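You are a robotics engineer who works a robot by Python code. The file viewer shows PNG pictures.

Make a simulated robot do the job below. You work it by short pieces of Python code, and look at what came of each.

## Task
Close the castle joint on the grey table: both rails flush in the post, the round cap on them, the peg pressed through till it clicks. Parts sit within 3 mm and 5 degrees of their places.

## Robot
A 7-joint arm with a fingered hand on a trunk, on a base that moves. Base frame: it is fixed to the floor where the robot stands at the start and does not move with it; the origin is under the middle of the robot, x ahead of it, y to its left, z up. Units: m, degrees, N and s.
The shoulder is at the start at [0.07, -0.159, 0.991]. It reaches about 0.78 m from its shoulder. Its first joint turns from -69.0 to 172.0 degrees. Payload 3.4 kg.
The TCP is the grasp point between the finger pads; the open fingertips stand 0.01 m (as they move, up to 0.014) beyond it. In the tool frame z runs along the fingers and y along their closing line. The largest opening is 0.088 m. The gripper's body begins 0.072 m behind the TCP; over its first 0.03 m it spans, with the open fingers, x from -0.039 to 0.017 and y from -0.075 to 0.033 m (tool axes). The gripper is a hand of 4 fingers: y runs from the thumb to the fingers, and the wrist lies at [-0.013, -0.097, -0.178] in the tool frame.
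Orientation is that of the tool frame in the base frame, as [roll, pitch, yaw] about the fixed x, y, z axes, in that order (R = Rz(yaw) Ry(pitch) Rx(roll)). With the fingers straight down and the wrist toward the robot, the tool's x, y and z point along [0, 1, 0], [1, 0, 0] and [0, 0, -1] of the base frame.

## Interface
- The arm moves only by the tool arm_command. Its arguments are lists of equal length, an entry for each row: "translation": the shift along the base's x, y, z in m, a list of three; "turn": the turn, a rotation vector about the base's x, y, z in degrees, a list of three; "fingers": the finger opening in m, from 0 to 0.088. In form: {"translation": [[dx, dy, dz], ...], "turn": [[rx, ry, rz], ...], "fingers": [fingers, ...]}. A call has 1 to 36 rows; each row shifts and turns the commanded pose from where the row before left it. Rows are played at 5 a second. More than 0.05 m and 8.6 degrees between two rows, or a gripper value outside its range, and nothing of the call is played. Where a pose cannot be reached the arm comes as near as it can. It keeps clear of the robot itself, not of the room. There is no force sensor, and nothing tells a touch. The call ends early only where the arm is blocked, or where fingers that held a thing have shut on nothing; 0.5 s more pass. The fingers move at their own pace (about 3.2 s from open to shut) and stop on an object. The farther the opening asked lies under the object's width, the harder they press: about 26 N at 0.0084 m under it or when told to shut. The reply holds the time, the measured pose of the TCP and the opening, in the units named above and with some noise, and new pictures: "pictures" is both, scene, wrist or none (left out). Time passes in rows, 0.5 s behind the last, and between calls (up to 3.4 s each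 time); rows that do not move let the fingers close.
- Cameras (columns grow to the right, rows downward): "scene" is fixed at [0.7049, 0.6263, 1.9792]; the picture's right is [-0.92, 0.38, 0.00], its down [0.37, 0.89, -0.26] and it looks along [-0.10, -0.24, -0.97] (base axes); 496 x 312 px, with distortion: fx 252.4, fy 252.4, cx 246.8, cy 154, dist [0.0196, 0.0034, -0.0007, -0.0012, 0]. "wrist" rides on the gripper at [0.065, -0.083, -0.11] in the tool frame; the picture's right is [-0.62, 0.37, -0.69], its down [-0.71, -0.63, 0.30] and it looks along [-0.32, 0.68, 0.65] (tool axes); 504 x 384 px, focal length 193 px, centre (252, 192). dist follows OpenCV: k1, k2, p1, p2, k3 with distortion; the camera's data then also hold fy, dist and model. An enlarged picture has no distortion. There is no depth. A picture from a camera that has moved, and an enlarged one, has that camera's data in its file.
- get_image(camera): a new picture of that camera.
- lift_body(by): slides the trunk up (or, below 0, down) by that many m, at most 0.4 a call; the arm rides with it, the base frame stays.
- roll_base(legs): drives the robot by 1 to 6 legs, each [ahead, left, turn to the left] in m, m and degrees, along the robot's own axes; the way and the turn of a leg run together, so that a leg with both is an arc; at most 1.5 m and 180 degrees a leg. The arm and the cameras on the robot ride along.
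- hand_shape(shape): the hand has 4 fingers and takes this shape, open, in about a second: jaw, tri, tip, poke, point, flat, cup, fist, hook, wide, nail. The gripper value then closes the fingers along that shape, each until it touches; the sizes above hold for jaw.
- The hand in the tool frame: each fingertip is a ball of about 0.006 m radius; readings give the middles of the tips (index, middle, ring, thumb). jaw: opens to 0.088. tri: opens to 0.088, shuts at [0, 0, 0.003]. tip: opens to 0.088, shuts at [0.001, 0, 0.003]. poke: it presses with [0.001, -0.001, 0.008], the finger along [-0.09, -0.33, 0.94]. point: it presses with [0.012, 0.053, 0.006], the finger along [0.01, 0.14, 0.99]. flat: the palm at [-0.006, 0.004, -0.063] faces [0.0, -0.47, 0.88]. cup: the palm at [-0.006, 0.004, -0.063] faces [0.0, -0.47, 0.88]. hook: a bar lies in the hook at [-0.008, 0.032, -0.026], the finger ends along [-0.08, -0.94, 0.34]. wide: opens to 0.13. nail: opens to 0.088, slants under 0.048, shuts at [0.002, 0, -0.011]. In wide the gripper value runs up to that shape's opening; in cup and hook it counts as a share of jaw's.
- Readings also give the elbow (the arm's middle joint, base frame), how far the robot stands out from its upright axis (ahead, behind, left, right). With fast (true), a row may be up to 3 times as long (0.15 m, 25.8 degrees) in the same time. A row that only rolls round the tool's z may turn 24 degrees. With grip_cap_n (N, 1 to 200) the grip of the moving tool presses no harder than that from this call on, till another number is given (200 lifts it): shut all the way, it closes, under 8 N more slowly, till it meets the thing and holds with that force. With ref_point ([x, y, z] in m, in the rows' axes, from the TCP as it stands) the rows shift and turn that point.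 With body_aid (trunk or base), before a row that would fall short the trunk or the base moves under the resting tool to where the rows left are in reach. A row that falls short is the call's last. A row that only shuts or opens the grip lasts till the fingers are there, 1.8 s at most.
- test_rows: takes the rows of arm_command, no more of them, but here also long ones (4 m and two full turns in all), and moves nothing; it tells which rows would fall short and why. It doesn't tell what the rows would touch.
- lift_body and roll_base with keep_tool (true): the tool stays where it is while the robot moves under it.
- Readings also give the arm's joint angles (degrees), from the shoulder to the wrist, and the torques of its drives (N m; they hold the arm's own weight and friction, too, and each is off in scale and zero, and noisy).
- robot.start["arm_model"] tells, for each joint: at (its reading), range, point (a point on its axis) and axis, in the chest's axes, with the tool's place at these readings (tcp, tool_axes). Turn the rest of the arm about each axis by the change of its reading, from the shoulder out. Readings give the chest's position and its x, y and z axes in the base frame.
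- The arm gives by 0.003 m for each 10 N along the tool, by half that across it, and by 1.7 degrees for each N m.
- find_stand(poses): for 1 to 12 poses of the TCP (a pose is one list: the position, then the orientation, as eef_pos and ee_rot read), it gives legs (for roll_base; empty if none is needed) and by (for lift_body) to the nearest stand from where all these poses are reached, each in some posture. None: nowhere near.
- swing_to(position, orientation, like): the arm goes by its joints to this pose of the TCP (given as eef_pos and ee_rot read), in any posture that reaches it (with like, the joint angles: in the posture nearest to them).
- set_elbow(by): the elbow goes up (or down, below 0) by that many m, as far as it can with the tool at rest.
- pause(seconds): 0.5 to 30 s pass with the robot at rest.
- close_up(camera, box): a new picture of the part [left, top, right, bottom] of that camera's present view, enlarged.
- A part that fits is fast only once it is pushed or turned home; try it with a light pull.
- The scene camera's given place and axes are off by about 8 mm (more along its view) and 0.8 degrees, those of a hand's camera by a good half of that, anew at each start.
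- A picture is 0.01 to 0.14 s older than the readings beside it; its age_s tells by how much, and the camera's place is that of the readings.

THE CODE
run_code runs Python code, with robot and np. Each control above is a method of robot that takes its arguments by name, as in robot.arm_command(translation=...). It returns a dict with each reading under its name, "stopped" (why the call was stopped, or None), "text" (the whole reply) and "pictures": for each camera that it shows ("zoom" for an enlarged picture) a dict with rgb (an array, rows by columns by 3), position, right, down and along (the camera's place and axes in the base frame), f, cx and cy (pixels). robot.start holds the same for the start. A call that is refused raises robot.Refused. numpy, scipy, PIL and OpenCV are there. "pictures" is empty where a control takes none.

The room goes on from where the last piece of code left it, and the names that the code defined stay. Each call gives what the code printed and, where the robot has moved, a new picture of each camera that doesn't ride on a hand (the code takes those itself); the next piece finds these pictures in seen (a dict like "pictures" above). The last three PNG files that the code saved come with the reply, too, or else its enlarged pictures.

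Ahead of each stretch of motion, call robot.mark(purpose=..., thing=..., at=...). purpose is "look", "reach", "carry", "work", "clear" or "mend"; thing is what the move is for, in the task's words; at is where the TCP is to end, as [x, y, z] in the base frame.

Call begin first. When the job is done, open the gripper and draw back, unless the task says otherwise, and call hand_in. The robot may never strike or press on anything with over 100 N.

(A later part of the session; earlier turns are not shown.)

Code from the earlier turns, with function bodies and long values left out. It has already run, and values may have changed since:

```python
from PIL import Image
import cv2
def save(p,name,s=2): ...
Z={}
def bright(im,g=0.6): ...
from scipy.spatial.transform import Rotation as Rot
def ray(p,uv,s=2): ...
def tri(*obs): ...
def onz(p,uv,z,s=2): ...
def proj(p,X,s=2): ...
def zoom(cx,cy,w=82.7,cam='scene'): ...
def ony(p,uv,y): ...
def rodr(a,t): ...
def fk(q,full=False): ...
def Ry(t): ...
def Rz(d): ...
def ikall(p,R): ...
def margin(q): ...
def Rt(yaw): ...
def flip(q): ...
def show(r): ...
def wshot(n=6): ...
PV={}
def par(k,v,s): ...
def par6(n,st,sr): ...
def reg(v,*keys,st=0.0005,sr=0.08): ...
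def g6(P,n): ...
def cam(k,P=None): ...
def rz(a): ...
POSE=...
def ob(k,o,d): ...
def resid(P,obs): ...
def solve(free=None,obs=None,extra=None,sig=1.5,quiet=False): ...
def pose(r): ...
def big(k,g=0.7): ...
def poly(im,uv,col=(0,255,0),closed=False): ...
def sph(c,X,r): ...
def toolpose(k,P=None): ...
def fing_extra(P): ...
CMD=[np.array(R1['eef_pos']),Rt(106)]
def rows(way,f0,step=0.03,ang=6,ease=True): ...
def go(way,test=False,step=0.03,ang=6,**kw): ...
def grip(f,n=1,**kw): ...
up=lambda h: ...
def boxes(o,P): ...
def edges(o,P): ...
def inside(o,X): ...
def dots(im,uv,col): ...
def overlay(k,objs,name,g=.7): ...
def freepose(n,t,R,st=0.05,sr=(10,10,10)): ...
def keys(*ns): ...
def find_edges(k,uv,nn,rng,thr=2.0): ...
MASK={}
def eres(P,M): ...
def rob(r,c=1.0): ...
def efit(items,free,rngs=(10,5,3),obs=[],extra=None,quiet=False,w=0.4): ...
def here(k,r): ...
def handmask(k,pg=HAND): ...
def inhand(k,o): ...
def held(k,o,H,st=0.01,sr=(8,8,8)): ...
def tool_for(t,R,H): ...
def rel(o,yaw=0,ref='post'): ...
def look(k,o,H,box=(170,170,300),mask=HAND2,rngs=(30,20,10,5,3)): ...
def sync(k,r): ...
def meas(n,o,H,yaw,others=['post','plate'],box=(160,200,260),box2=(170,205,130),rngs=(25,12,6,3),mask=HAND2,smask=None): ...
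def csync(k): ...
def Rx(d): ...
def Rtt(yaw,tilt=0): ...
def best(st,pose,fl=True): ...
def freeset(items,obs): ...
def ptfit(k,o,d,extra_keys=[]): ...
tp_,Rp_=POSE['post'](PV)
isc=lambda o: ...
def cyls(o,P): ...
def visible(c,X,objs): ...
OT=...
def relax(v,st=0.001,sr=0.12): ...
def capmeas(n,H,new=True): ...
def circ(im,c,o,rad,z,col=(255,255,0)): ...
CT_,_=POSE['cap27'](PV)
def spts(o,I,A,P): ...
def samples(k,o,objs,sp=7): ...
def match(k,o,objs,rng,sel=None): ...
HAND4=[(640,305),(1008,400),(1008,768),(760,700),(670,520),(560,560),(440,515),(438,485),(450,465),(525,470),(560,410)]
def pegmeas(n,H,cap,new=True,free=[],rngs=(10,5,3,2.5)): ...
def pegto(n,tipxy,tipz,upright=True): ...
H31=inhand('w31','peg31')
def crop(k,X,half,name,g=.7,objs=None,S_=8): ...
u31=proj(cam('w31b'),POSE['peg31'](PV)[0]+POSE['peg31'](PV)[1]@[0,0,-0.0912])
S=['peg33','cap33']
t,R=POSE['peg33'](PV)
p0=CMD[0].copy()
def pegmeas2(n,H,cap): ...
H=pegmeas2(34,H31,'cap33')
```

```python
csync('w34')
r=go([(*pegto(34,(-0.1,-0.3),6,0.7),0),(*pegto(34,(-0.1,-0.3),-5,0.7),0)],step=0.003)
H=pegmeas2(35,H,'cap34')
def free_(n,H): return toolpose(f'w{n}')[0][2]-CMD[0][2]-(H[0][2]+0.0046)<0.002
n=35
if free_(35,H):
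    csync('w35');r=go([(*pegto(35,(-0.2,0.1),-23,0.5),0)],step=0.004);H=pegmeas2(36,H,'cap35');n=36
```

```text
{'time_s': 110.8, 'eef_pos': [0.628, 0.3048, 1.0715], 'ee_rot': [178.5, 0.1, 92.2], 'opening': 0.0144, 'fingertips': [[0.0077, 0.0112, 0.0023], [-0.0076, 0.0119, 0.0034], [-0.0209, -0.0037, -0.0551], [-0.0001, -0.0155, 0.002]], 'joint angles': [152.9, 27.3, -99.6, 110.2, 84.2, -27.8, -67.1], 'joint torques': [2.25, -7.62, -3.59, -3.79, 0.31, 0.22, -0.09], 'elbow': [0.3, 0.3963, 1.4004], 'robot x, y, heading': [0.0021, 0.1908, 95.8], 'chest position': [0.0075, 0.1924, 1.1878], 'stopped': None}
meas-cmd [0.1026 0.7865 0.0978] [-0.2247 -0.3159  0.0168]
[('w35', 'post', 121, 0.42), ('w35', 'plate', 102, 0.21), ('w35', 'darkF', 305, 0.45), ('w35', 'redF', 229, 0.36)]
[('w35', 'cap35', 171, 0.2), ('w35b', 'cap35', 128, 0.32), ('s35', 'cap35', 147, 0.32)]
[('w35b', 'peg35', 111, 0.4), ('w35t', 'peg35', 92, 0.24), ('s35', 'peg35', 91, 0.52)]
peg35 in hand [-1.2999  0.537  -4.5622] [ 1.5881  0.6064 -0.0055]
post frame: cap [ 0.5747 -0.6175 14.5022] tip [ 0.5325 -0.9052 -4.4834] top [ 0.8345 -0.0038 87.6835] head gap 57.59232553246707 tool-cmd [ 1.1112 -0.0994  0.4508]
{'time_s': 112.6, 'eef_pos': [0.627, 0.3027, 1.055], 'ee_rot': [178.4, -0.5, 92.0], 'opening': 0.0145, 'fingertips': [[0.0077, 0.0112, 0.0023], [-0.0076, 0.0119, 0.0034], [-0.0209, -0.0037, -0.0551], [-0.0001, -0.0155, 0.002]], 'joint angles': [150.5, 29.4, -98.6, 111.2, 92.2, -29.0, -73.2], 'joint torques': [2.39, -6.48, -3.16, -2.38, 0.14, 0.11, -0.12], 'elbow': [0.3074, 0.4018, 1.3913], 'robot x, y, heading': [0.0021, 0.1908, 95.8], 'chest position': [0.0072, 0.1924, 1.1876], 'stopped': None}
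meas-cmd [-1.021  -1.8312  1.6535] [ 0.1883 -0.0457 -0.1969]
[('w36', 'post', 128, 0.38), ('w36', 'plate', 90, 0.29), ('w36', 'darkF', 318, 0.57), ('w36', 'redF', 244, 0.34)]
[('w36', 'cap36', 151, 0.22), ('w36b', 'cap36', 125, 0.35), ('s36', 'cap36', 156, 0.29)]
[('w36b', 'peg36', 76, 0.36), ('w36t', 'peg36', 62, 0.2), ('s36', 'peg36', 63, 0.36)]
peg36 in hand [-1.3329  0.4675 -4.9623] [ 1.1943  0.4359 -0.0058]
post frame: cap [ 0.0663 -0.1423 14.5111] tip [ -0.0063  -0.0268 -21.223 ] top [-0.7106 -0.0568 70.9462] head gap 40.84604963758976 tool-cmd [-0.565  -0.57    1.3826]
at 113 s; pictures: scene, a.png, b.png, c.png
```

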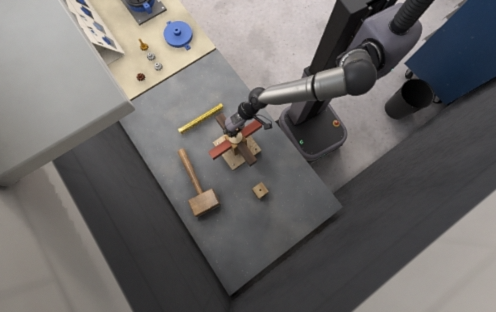

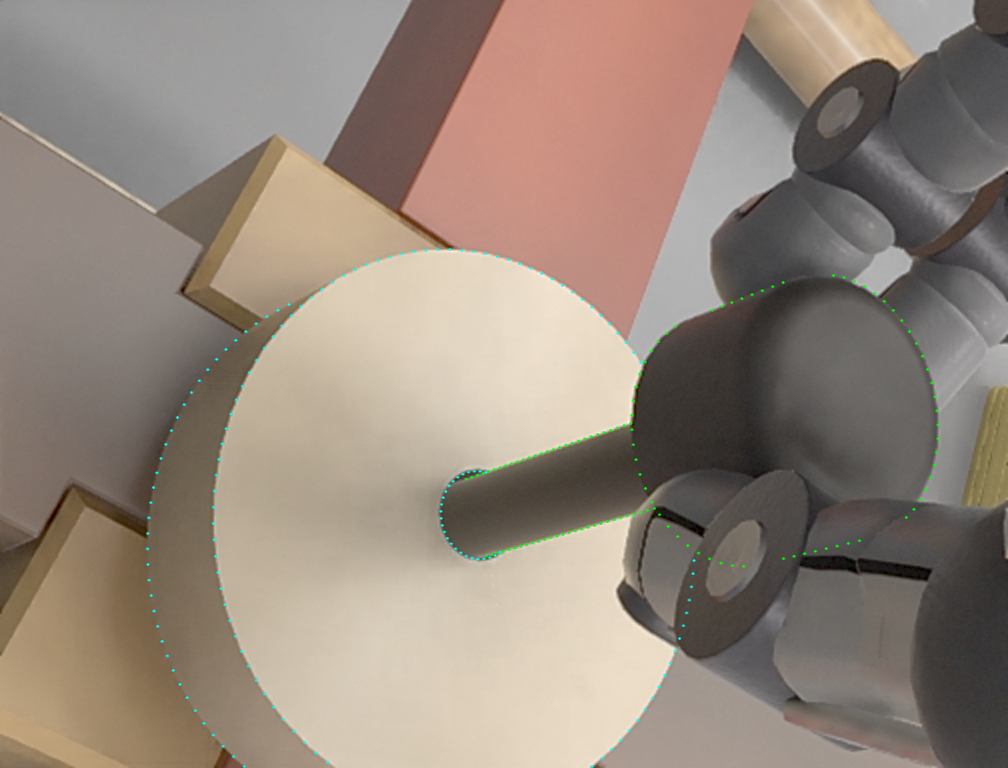

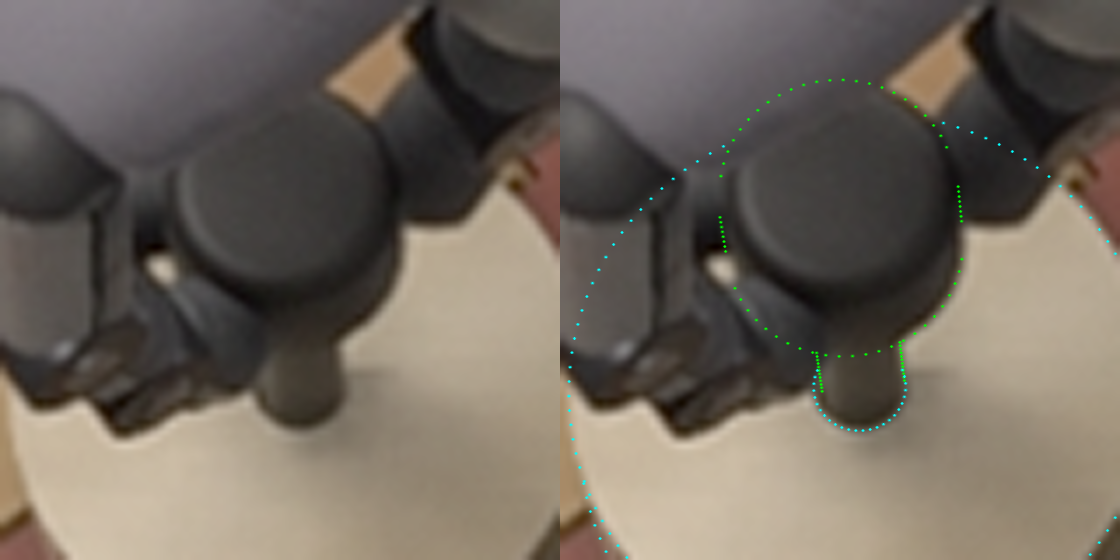

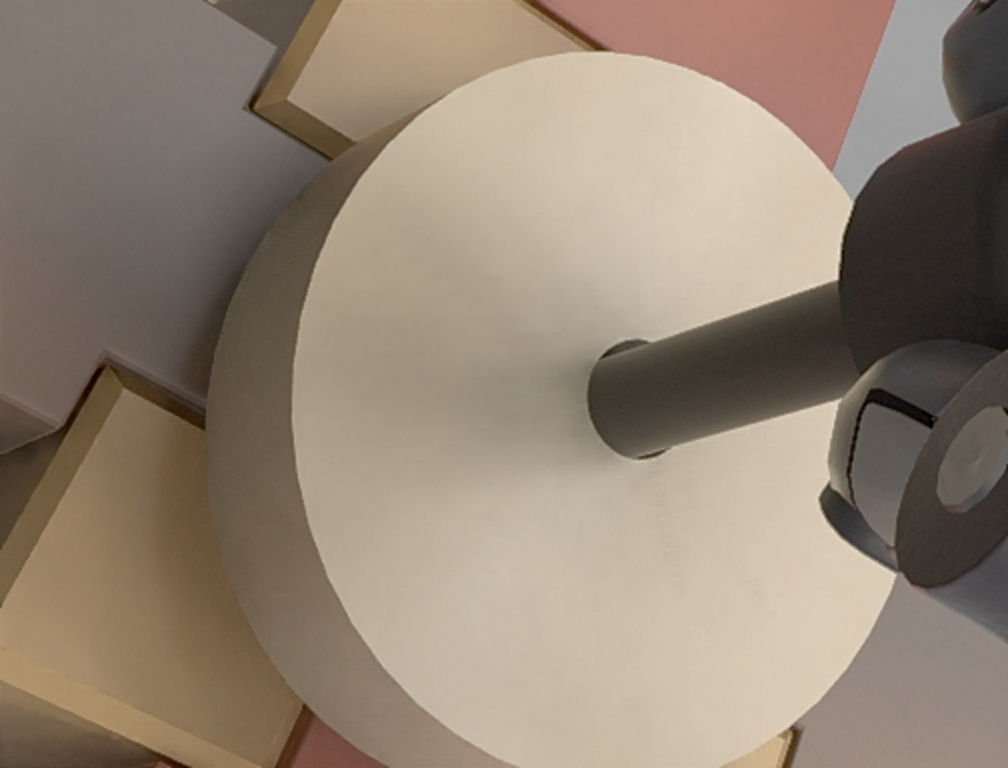

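```python
S=['cap36','peg36']+OT;MASK['s36']=[[(300,0),(992,0),(940,200),(620,130),(560,230),(420,300),(300,260)]]
efit([('s36',o,S) for o in ('redF','darkF')],[f'{o}.{k}' for o in ('redF','darkF') for k in ('t0','t1','r2')],rngs=(4,2.5),quiet=True);rel('redF');rel('darkF',90)
csync('w36');p0=CMD[0].copy()
r=go([(p0+Rp_@[0.0002,0.0004,-0.001],CMD[1],0),(p0+Rp_@[0.0002,0.0004,-0.004],CMD[1],0)],step=0.0015)
H=pegmeas2(37,H,'cap36')
```

```text
[('s36', 'redF', 207, 0.15), ('s36', 'darkF', 171, 0.18)]
redF rel post [-0.2421 -0.3504  0.    ] [0.     0.     0.0258]
darkF rel post [-0.4987  0.2494 -0.0505] [ 0.0088 -0.1307  0.004 ]
{'time_s': 113.8, 'eef_pos': [0.6255, 0.3044, 1.0524], 'ee_rot': [178.3, -0.5, 92.0], 'opening': 0.0145, 'fingertips': [[0.0077, 0.0112, 0.0023], [-0.0076, 0.0119, 0.0034], [-0.0209, -0.0037, -0.0551], [-0.0001, -0.0155, 0.002]], 'joint angles': [150.5, 29.7, -98.1, 111.4, 93.2, -28.3, -74.1], 'joint torques': [2.53, -5.38, -2.58, -2.35, 0.02, 0.02, -0.13], 'elbow': [0.3076, 0.4015, 1.3867], 'robot x, y, heading': [0.0021, 0.1908, 95.8], 'chest position': [0.0061, 0.1907, 1.1866], 'stopped': None}
meas-cmd [-2.2027  0.1154  1.671 ] [-0.0322 -0.08   -0.1403]
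[('w37', 'post', 133, 0.72), ('w37', 'plate', 70, 0.17), ('w37', 'darkF', 321, 0.43), ('w37', 'redF', 245, 0.28)]
[('w37', 'cap37', 151, 0.21), ('w37b', 'cap37', 110, 0.33), ('s37', 'cap37', 139, 0.3)]
[('w37b', 'peg37', 73, 0.39), ('w37t', 'peg37', 55, 0.25), ('s37', 'peg37', 54, 0.51)]
peg37 in hand [-1.206   0.4523 -5.1291] [1.2272 1.1134 0.0012]
post frame: cap [-0.327   0.0741 14.479 ] tip [ -0.2894  -0.0161 -24.0849] top [-0.9994  1.1485 68.0768] head gap 38.00884358749901 tool-cmd [-0.4784  0.671   0.9611]
at 114 s; pictures: scene, a.png, b.png, c.png
```

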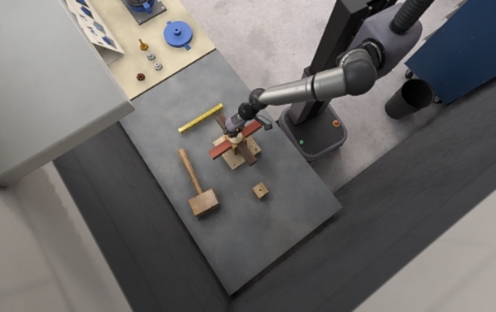

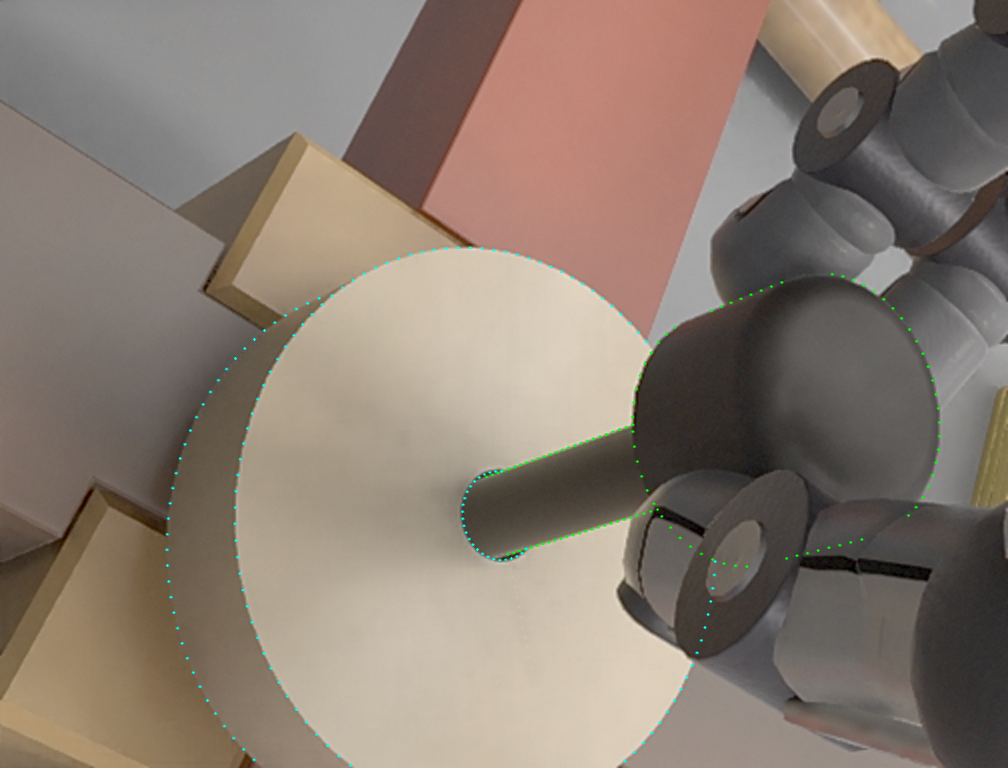

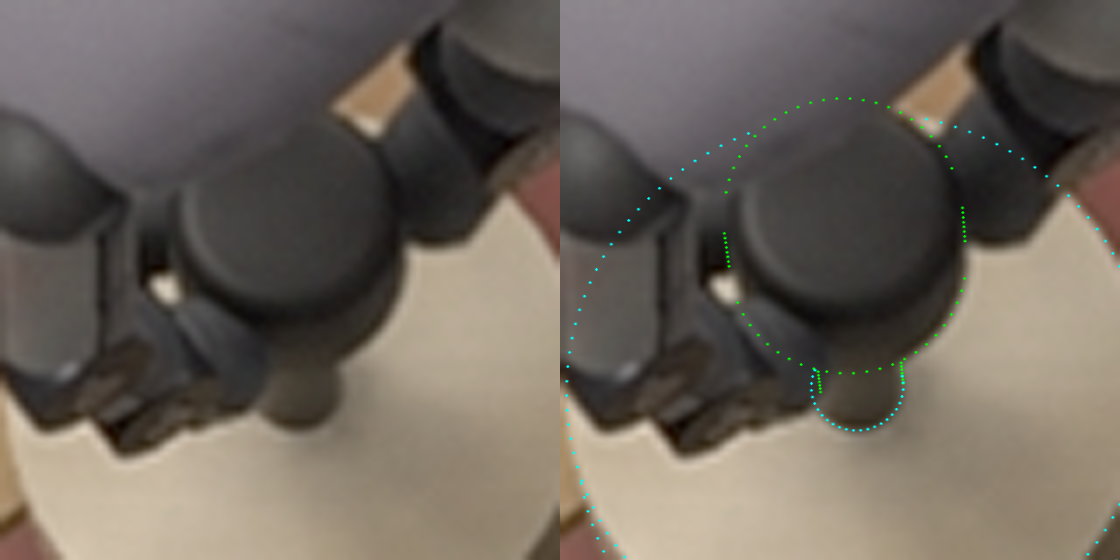

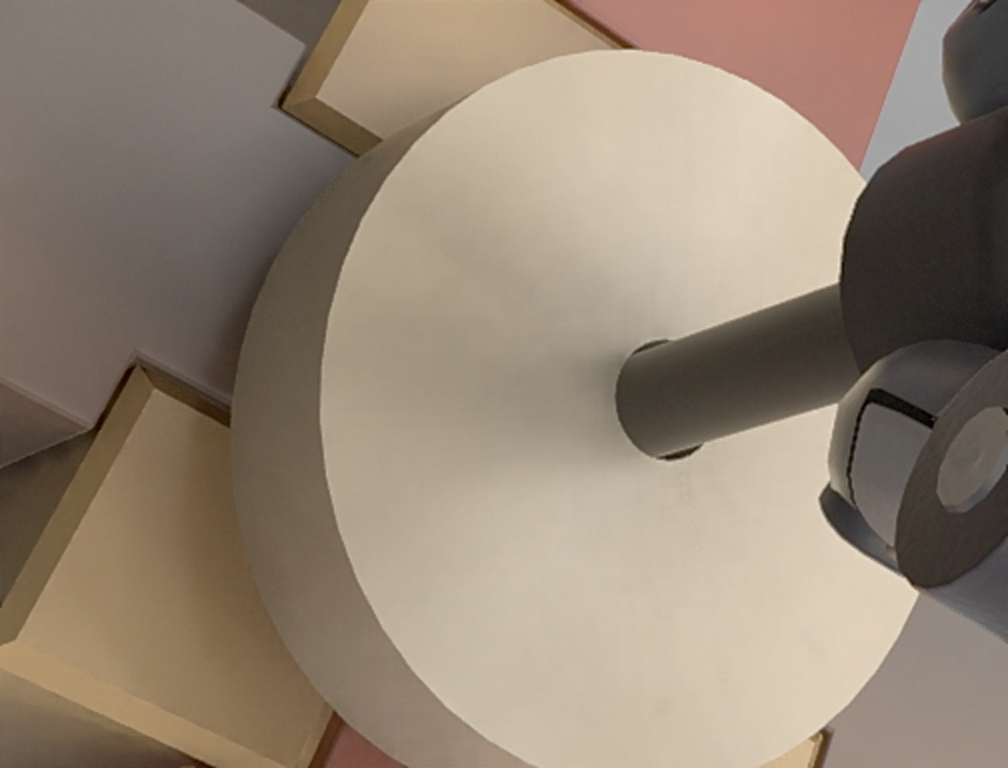

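```python
def force(r,base=np.array([2.2,-7.9,-3.7,-3.75,0.26,0.22,-0.08])):
    q=np.radians(r['joint angles']);p,R,pts,axs=fk(q,True);J=np.cross(axs,p-pts);w=1/np.array([.5,.5,.4,.3,.06,.06,.04])
    F=np.linalg.lstsq(J*w[:,None],(np.array(r['joint torques'])-base)*w,rcond=None)[0];print('push force est',Rz(96)@F)
force(r)
csync('w37');p0=CMD[0].copy()
r=go([(p0+Rp_@[0.0006,-0.0007,-0.004],CMD[1],0),(p0+Rp_@[0.0008,-0.0008,-0.018],CMD[1],0)],step=0.003,grip_cap_n=24);force(r)
H=pegmeas2(38,H,'cap37')
```

```text
push force est [ 0.3818  0.5291 -5.8962]
{'time_s': 116.3, 'eef_pos': [0.6312, 0.3073, 1.0325], 'ee_rot': [178.4, -0.6, 92.2], 'opening': 0.0011, 'fingertips': [[0.0086, 0.0074, 0.0037], [-0.0068, 0.0006, -0.0004], [-0.0209, -0.0037, -0.0551], [0.0073, 0.0034, -0.0025]], 'joint angles': [151.1, 31.9, -96.3, 111.3, 98.4, -26.9, -79.3], 'joint torques': [0.99, -5.43, -4.73, 0.67, -0.72, 0.6, -0.24], 'elbow': [0.3155, 0.4003, 1.383], 'robot x, y, heading': [0.002, 0.1908, 95.8], 'chest position': [0.0087, 0.1938, 1.1866], 'stopped': None}
meas-cmd [ 3.1551  3.07   -1.1901] [0.1092 0.1992 0.0438]
push force est [-9.4351 -4.3159 -0.512 ]
[('w38', 'post', 135, 0.65), ('w38', 'plate', 103, 0.38), ('w38', 'darkF', 352, 0.43), ('w38', 'redF', 232, 0.5)]
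[('w38', 'cap38', 119, 0.29), ('w38b', 'cap38', 74, 0.27), ('s38', 'cap38', 107, 0.33)]
[('w38b', 'peg38', 5, 0.94), ('w38t', 'peg38', 2, 0.69), ('s38', 'peg38', 22, 1.15)]
peg38 in hand [-1.2057 -0.1739 -5.196 ] [ 1.795   1.1284 -0.0042]
post frame: cap [-1.9017 -1.9816 14.4281] tip [  2.2156   3.0547 -43.5972] top [ 2.6936  3.6752 48.5713] head gap 18.5541581841826 tool-cmd [ 3.4914  3.2346 -1.5493]
at 116 s; pictures: scene, a.png, b.png, c.png
```

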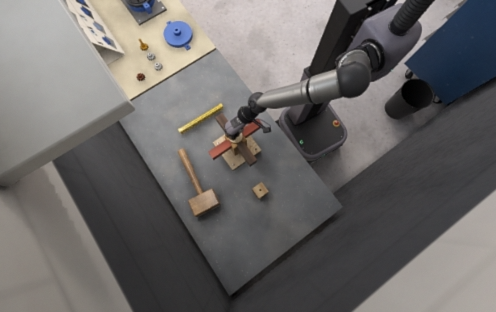

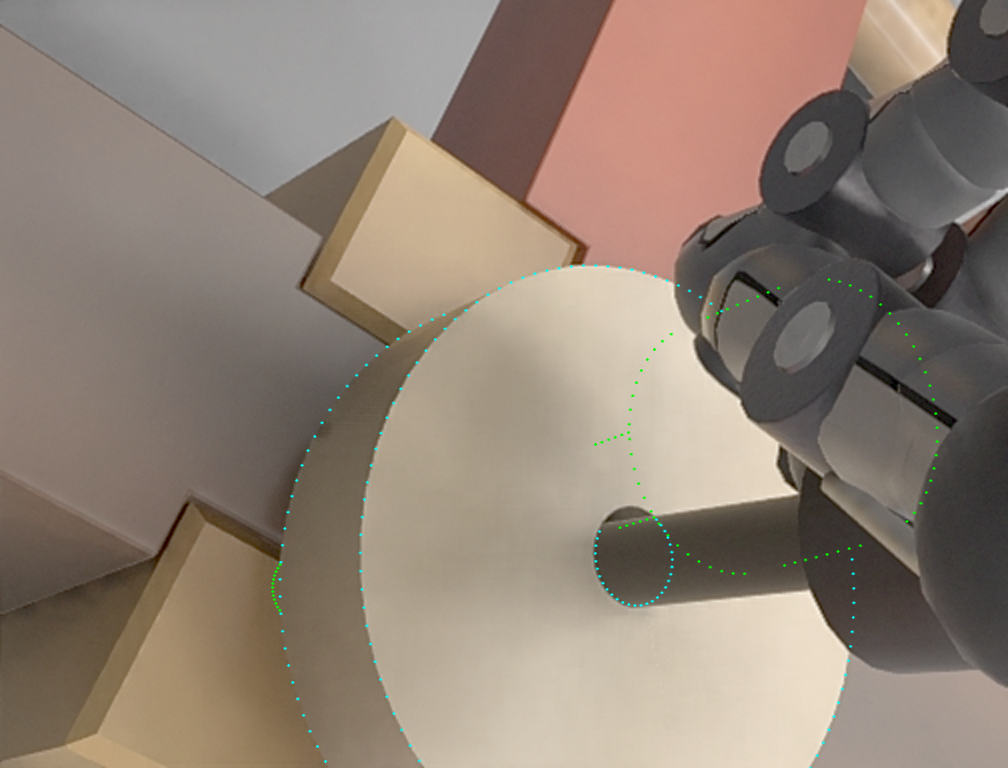

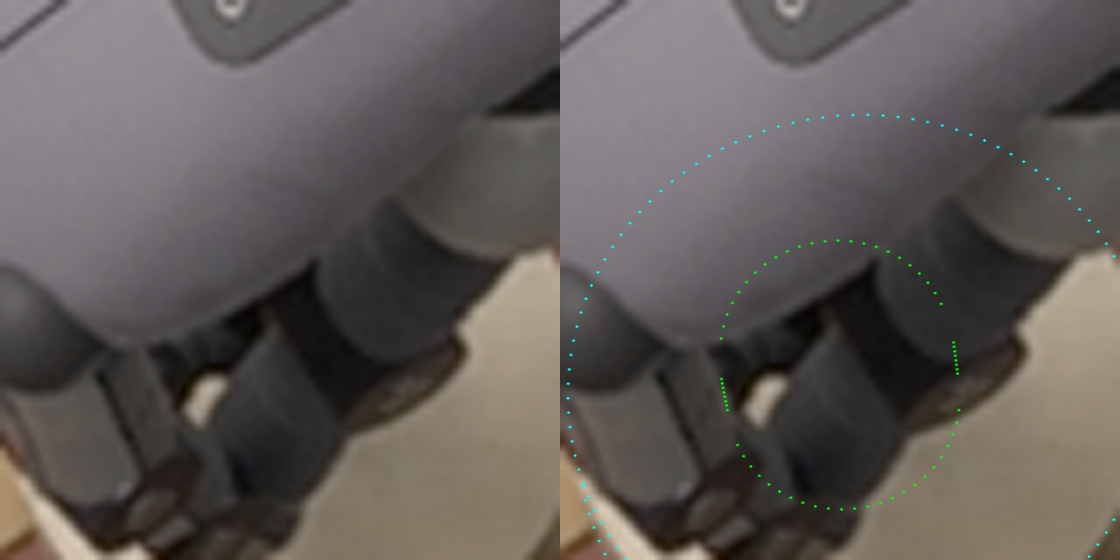

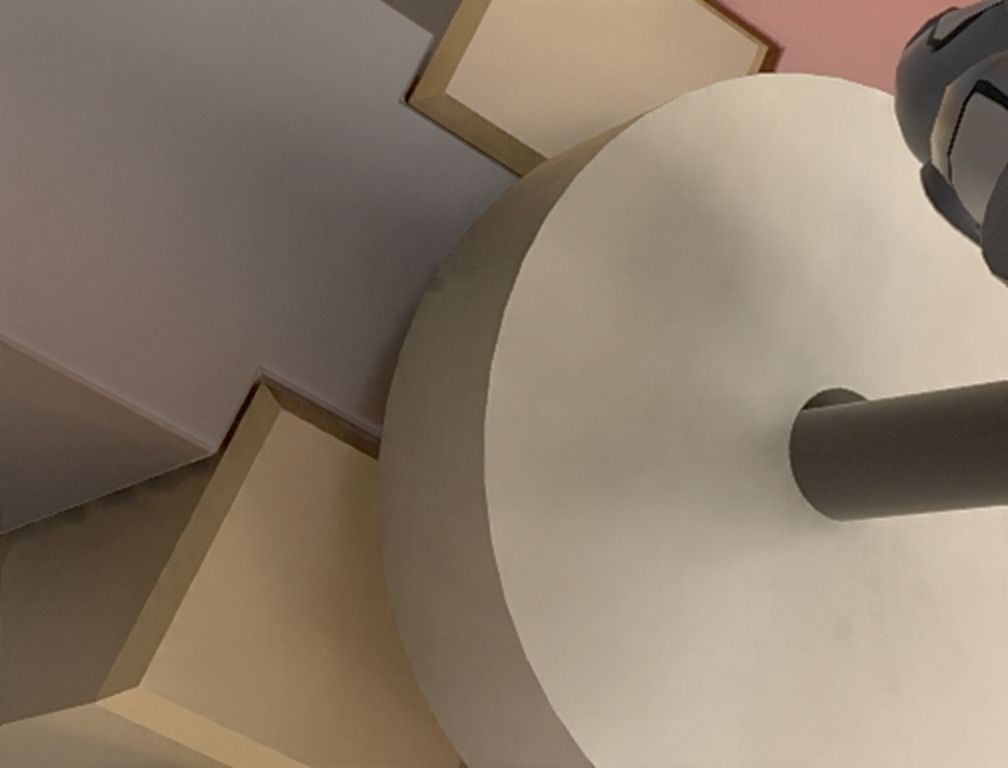

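```python
Z['w38c']=zoom(250,235,130,'wrist');reg('w38','w38c')
t37,R37=POSE['peg37'](PV)
freepose('peg38',t37+Rp_@[-0.006,-0.006,0],Rot.from_rotvec(Rp_@[0.08,-0.08,0]).as_matrix(),0.01,(6,6,0.01))
MASK['w38b']=[[(670,230),(1008,0),(1008,700),(960,670),(915,570),(820,490),(775,490)]]
S=['peg38','cap38']
ptfit('w38b','peg38',{'0,0,-0.054':(636,563),'0,0,-gH':(905,545)})
efit([('w38b','peg38',S),('w38t','peg38',S)],keys('peg38'),rngs=(20,10,5,3),quiet=True);inhand('w38','peg38')
t,R=POSE['peg38'](PV);print('tip',Rp_.T@(t+R@[0,0,-PV['gL']]-tp_)*1000,'top',Rp_.T@(t-tp_)*1000)
overlay('w38c',S,'a.png',.5);overlay('s38',['peg38','cap38','darkF','redF'],'b.png',.6);overlay('w38',['cap38','post','darkF','redF'],'c.png');
```

```text
[0.1 0. ]
[('w38b', 'peg38', 60, 0.32), ('w38t', 'peg38', 0, nan)]
peg38 in hand [-11.1705  -6.2592 -20.5459] [  0.5846  -3.5834 -92.3327]
tip [  0.982   -0.9458 -28.2189] top [-5.5527 -5.1163 63.6264]
at 116 s; pictures: a.png, b.png, c.png
```

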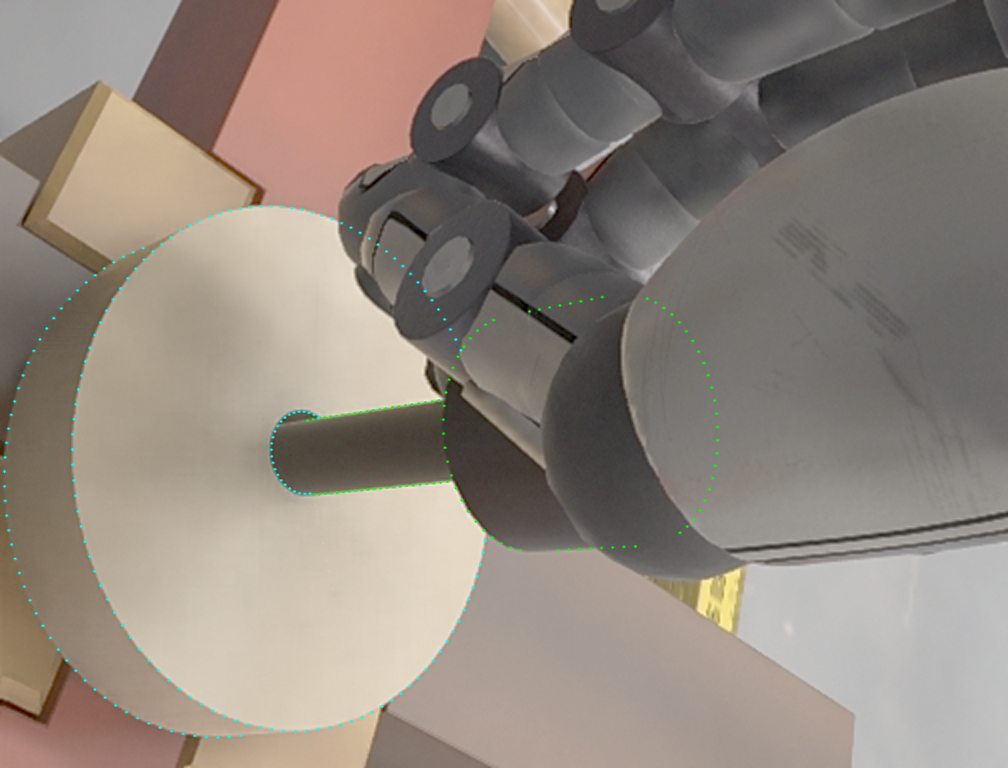

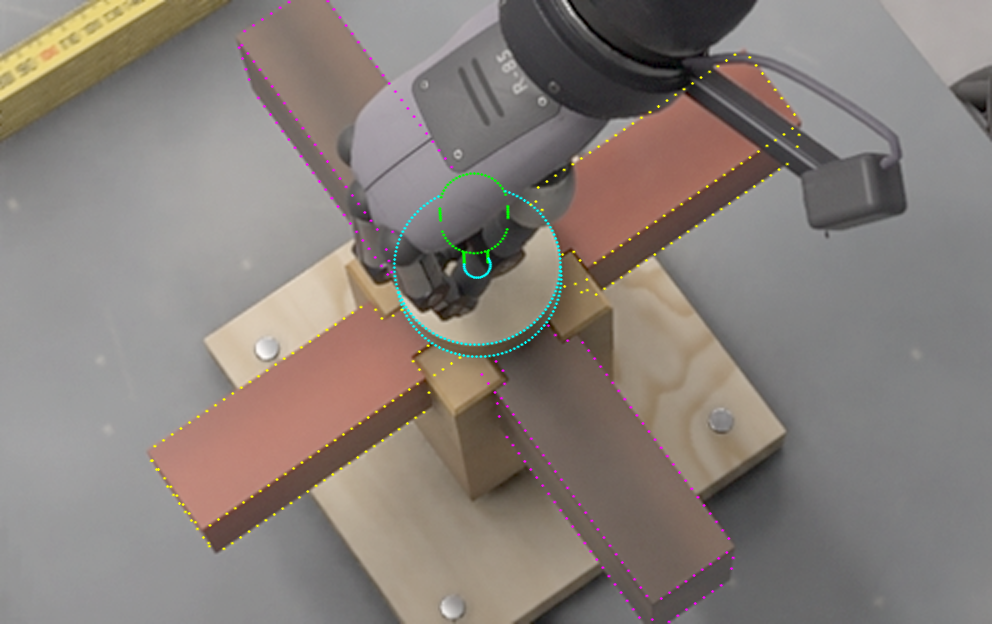

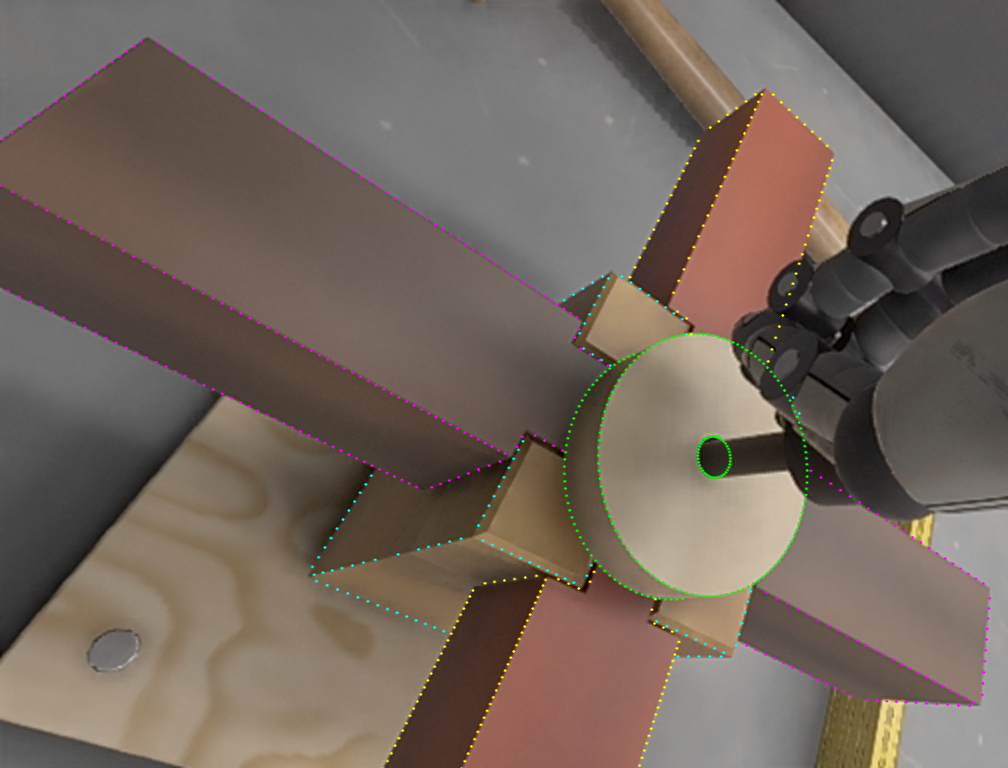

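```python
p0=CMD[0].copy();dv=CMD[1]@[0.021,0.013,0];dv[2]=0.001
robot.mark(purpose='mend',thing='peg',at=(p0+dv+up(0.045)).tolist())
r=go([(p0+dv,CMD[1],0)],step=0.006,grip_cap_n=8);force(r)
Z['w39']=zoom(190,235,260,'wrist');Z['w39b']=zoom(230,260,130,'wrist');reg('w39','w39','w39b');save(bright(Z['w39']['rgb'],.6),'a.png');save(bright(Z['w39b']['rgb'],.5),'b.png')
```

```text
{'time_s': 118.4, 'eef_pos': [0.6391, 0.3245, 1.0326], 'ee_rot': [178.7, -0.6, 92.1], 'opening': 0.0001, 'fingertips': [[0.0084, 0.0043, 0.0046], [-0.0082, -0.0019, 0.0009], [-0.0212, -0.0034, -0.055], [0.0026, -0.0016, 0.0015]], 'joint angles': [149.5, 32.4, -93.3, 108.1, 94.3, -24.9, -72.6], 'joint torques': [1.88, -8.39, -4.04, -3.6, 0.09, 0.03, -0.02], 'elbow': [0.3202, 0.4051, 1.3774], 'robot x, y, heading': [0.0021, 0.1908, 95.8], 'chest position': [0.0069, 0.1919, 1.1861], 'stopped': None}
meas-cmd [-1.1387 -1.2002 -2.0901] [ 0.0983  0.4989 -0.0533]
push force est [-3.2908  0.0823  2.6529]
at 118 s; pictures: scene, a.png, b.png
```

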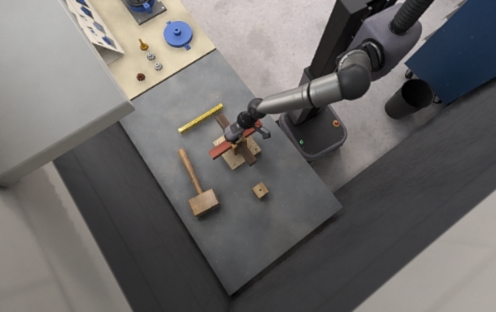

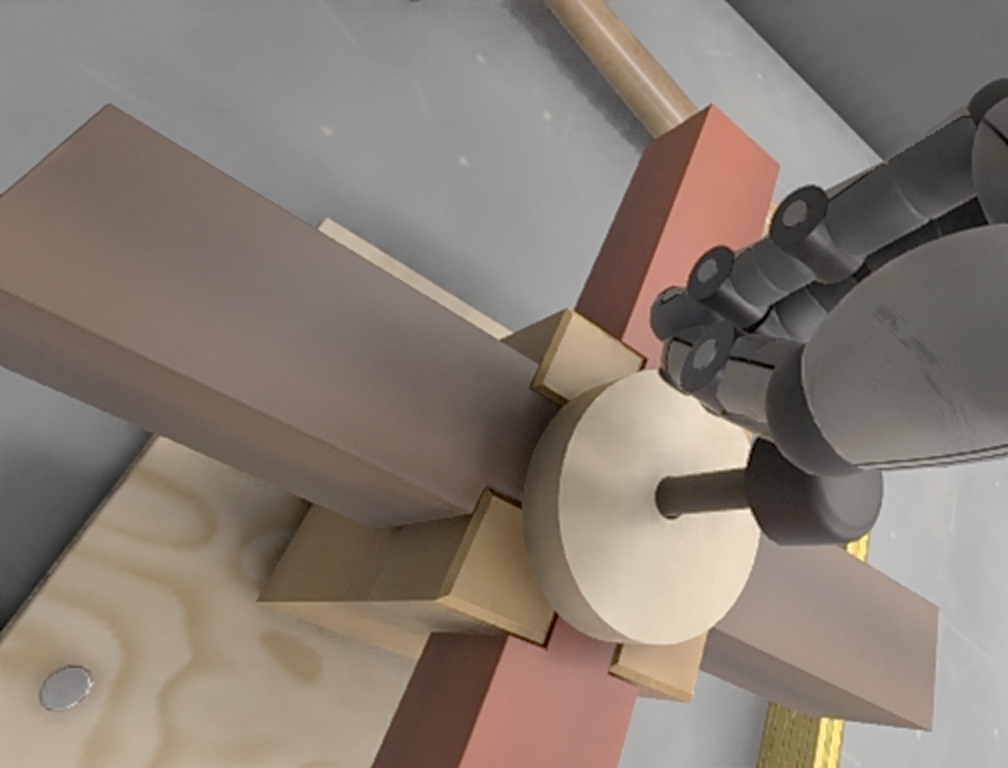

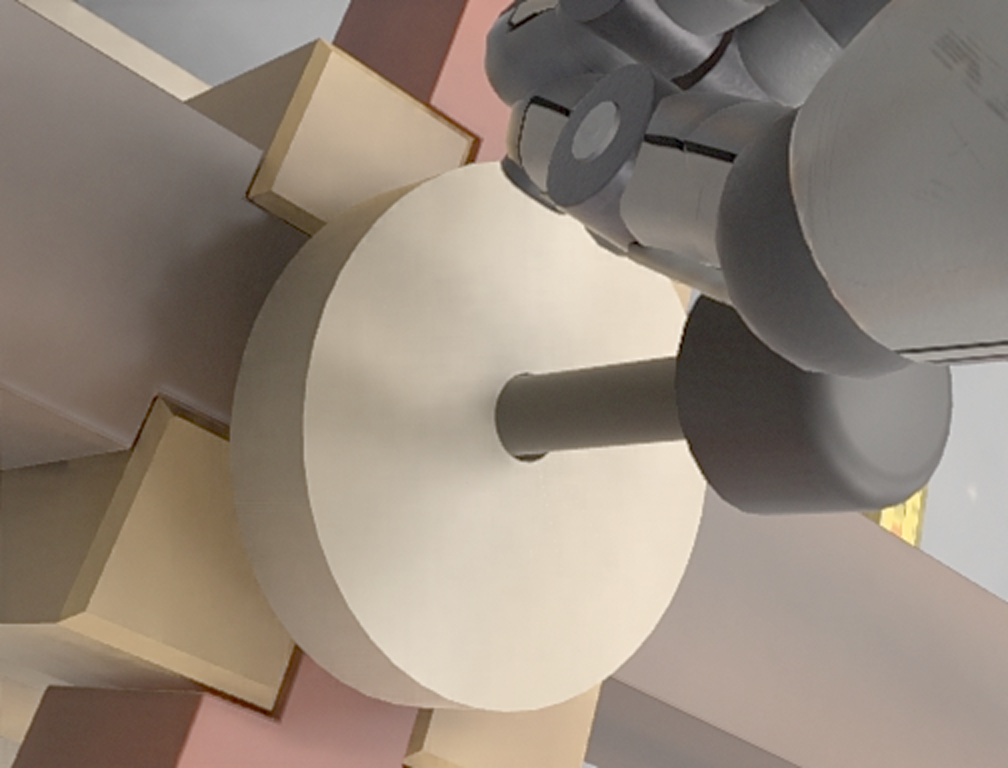

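```python
HAND5=[(460,430),(560,350),(640,305),(1008,400),(1008,768),(760,700),(670,505),(560,520),(510,500),(462,470)]
relax('w39');[handmask(k,HAND5) for k in ('w39','w39b')]
freepose('cap39',tp_+up(0.0145),np.eye(3),(0.002,0.002,0.0002),(.3,.3,.01));freepose('peg39',tp_+up(0.064),np.eye(3),0.005,(3,3,0.01));S=['peg39','cap39']+OT
efit([('w39',x,S) for x in OT],keys('w39'),rngs=(16,8,4,3),quiet=True)
efit([('w39','cap39',S),('w39b','cap39',S)],keys('cap39'),rngs=(12,6,3),quiet=True)
def thru(o,cn):
    def f(P):
        t,R=POSE[o](P);c=POSE[cn](P)[0];return (R.T@(c-t))[:2]/0.0003
    return f
efit([('w39','peg39',S),('w39b','peg39',S)],keys('peg39'),rngs=(16,8,4,3),quiet=True,extra=thru('peg39','cap39'));H=inhand('w39','peg39')
def rep(o,cn):
    t,R=POSE[o](PV);ct=POSE[cn](PV)[0];print('post frame: cap',Rp_.T@(ct-tp_)*1000,'tip',Rp_.T@(t+R@[0,0,-PV['gL']]-tp_)*1000,'top',Rp_.T@(t-tp_)*1000,'head gap',(t[2]-PV['gH']-ct[2])*1000)
rep('peg39','cap39');overlay('w39b',S[:2],'a.png',.55)
print([np.linalg.norm((np.array(f)-H[0])[:2]) for f in r['fingertips']])
```

```text
[('w39', 'post', 146, 0.62), ('w39', 'plate', 78, 0.68), ('w39', 'darkF', 350, 0.51), ('w39', 'redF', 197, 0.31)]
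[('w39', 'cap39', 148, 0.22), ('w39b', 'cap39', 146, 0.31)]
[('w39', 'peg39', 82, 0.49), ('w39b', 'peg39', 82, 0.44)]
peg39 in hand [-24.5916 -12.7366 -21.8819] [  0.567    0.2746 -92.173 ]
post frame: cap [-0.9789 -1.1476 14.3451] tip [  0.0574  -0.5354 -27.9836] top [-1.645  -1.746  64.1646] head gap 34.230489579629484
[np.float64(0.03713073202971996), np.float64(0.019649840898655915), np.float64(0.009933510114434822), np.float64(0.02938378813054299)]
at 118 s; pictures: a.png
```

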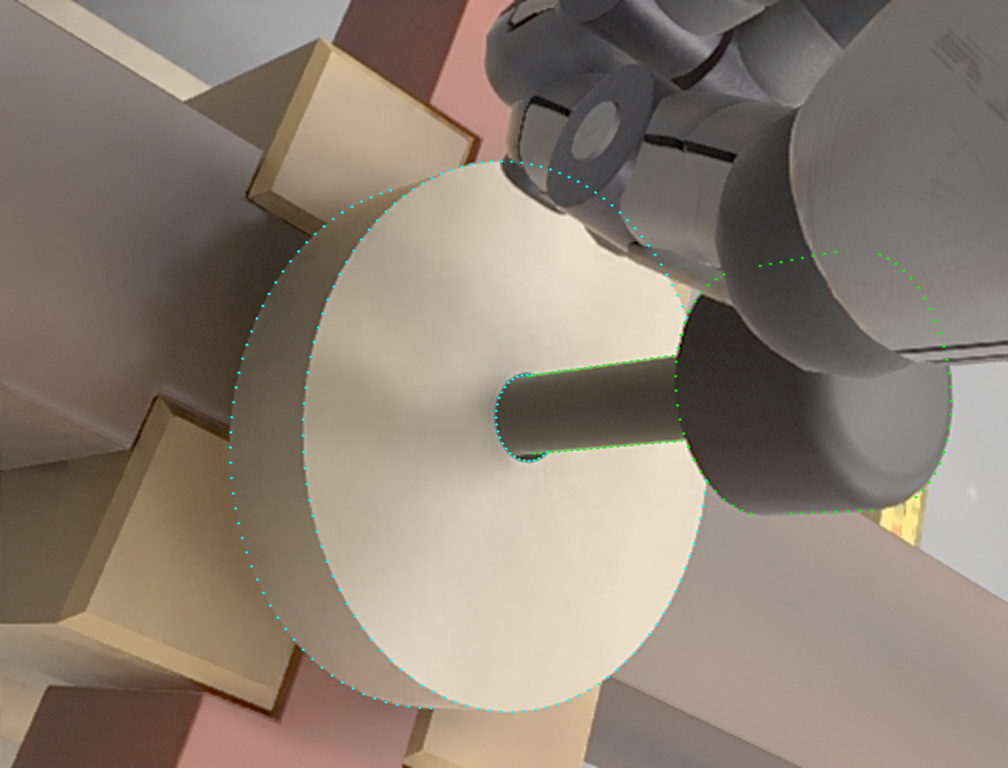

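```python
PK=np.array([0.001,-0.001,0.008]);fd=np.array([-0.09,-0.33,0.94]);fd/=np.linalg.norm(fd)
v=Rt(92)@fd;ax=np.cross(v,[0,0,-1]);RP=rodr(ax/np.linalg.norm(ax),np.arccos(-v[2]))@Rt(92);print(RP@fd)
top=POSE['peg39'](PV)[0];csync('w39');p0=CMD[0].copy()
ph=top+up(0.02)-RP@PK
way=[(p0+[0.002,0.004,0.006],CMD[1],0,0.006),(p0+[0.002,0.004,0.042],CMD[1],0,0.012),(ph+[0.004,0.008,0.004],RP,0,0.012)]
a,_,_=rows(way+[(ph-up(0.065),RP,0)],0);tx=robot.test_rows(**a)['text'];print(tx)
if tx.startswith('every row'):
    robot.mark(purpose='mend',thing='peg',at=ph.tolist())
    r=go(way)
    r=robot.hand_shape(shape='poke');show(r)
    Z['w40']=zoom(190,215,280,'wrist');Z['w40b']=zoom(215,225,130,'wrist');reg('w40','w40','w40b');relax('w40');overlay('w40',['peg39','cap39','darkF','redF'],'a.png');overlay('w40b',S[:2],'b.png',.55)
    Z['s40']=zoom(237,140);reg('scene','s40');overlay('s40',S[:2],'c.png');
```

```text
[ 0.  0. -1.]
every row is in reach
fingertips at the last pose, as now bent (base frame): [[0.631, 0.307, 1.014], [0.625, 0.29, 1.014], [0.606, 0.272, 1.065], [0.624, 0.3, 1.015]]
{'time_s': 121.1, 'eef_pos': [0.6305, 0.3065, 1.0855], 'ee_rot': [160.9, -4.9, 92.6], 'opening': 0.0001, 'fingertips': [[0.0071, 0.0029, 0.0033], [-0.008, -0.0003, 0.002], [-0.0208, -0.0053, -0.0523], [0.0008, -0.004, 0.0008]], 'joint angles': [143.6, 26.0, -99.5, 122.5, 132.5, -40.8, -103.5], 'joint torques': [2.16, -6.11, -4.58, -2.84, 0.33, -0.27, -0.04], 'elbow': [0.2915, 0.4283, 1.3804], 'robot x, y, heading': [0.0021, 0.1908, 95.8], 'chest position': [0.0068, 0.1919, 1.1862], 'stopped': None}
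meas-cmd [ 0.6812 -0.3414  0.834 ] [-0.2734  0.2306 -0.2589]
{'time_s': 122.7, 'eef_pos': [0.6303, 0.3067, 1.0854], 'ee_rot': [160.9, -4.9, 92.6], 'opening': 0.0001, 'fingertips': [[0.0024, 0.0043, 0.0041], [-0.0081, -0.0016, -0.0353], [-0.0209, -0.0058, -0.0421], [0.009, 0.0022, -0.0308]], 'joint angles': [143.7, 26.0, -99.5, 122.5, 132.4, -40.8, -103.5], 'joint torques': [2.34, -6.85, -4.61, -3.04, 0.29, -0.15, -0.07], 'elbow': [0.2915, 0.4283, 1.3804], 'robot x, y, heading': [0.0021, 0.1908, 95.8], 'chest position': [0.0067, 0.1919, 1.1862], 'stopped': None}
at 123 s; pictures: scene, a.png, b.png, c.png
```

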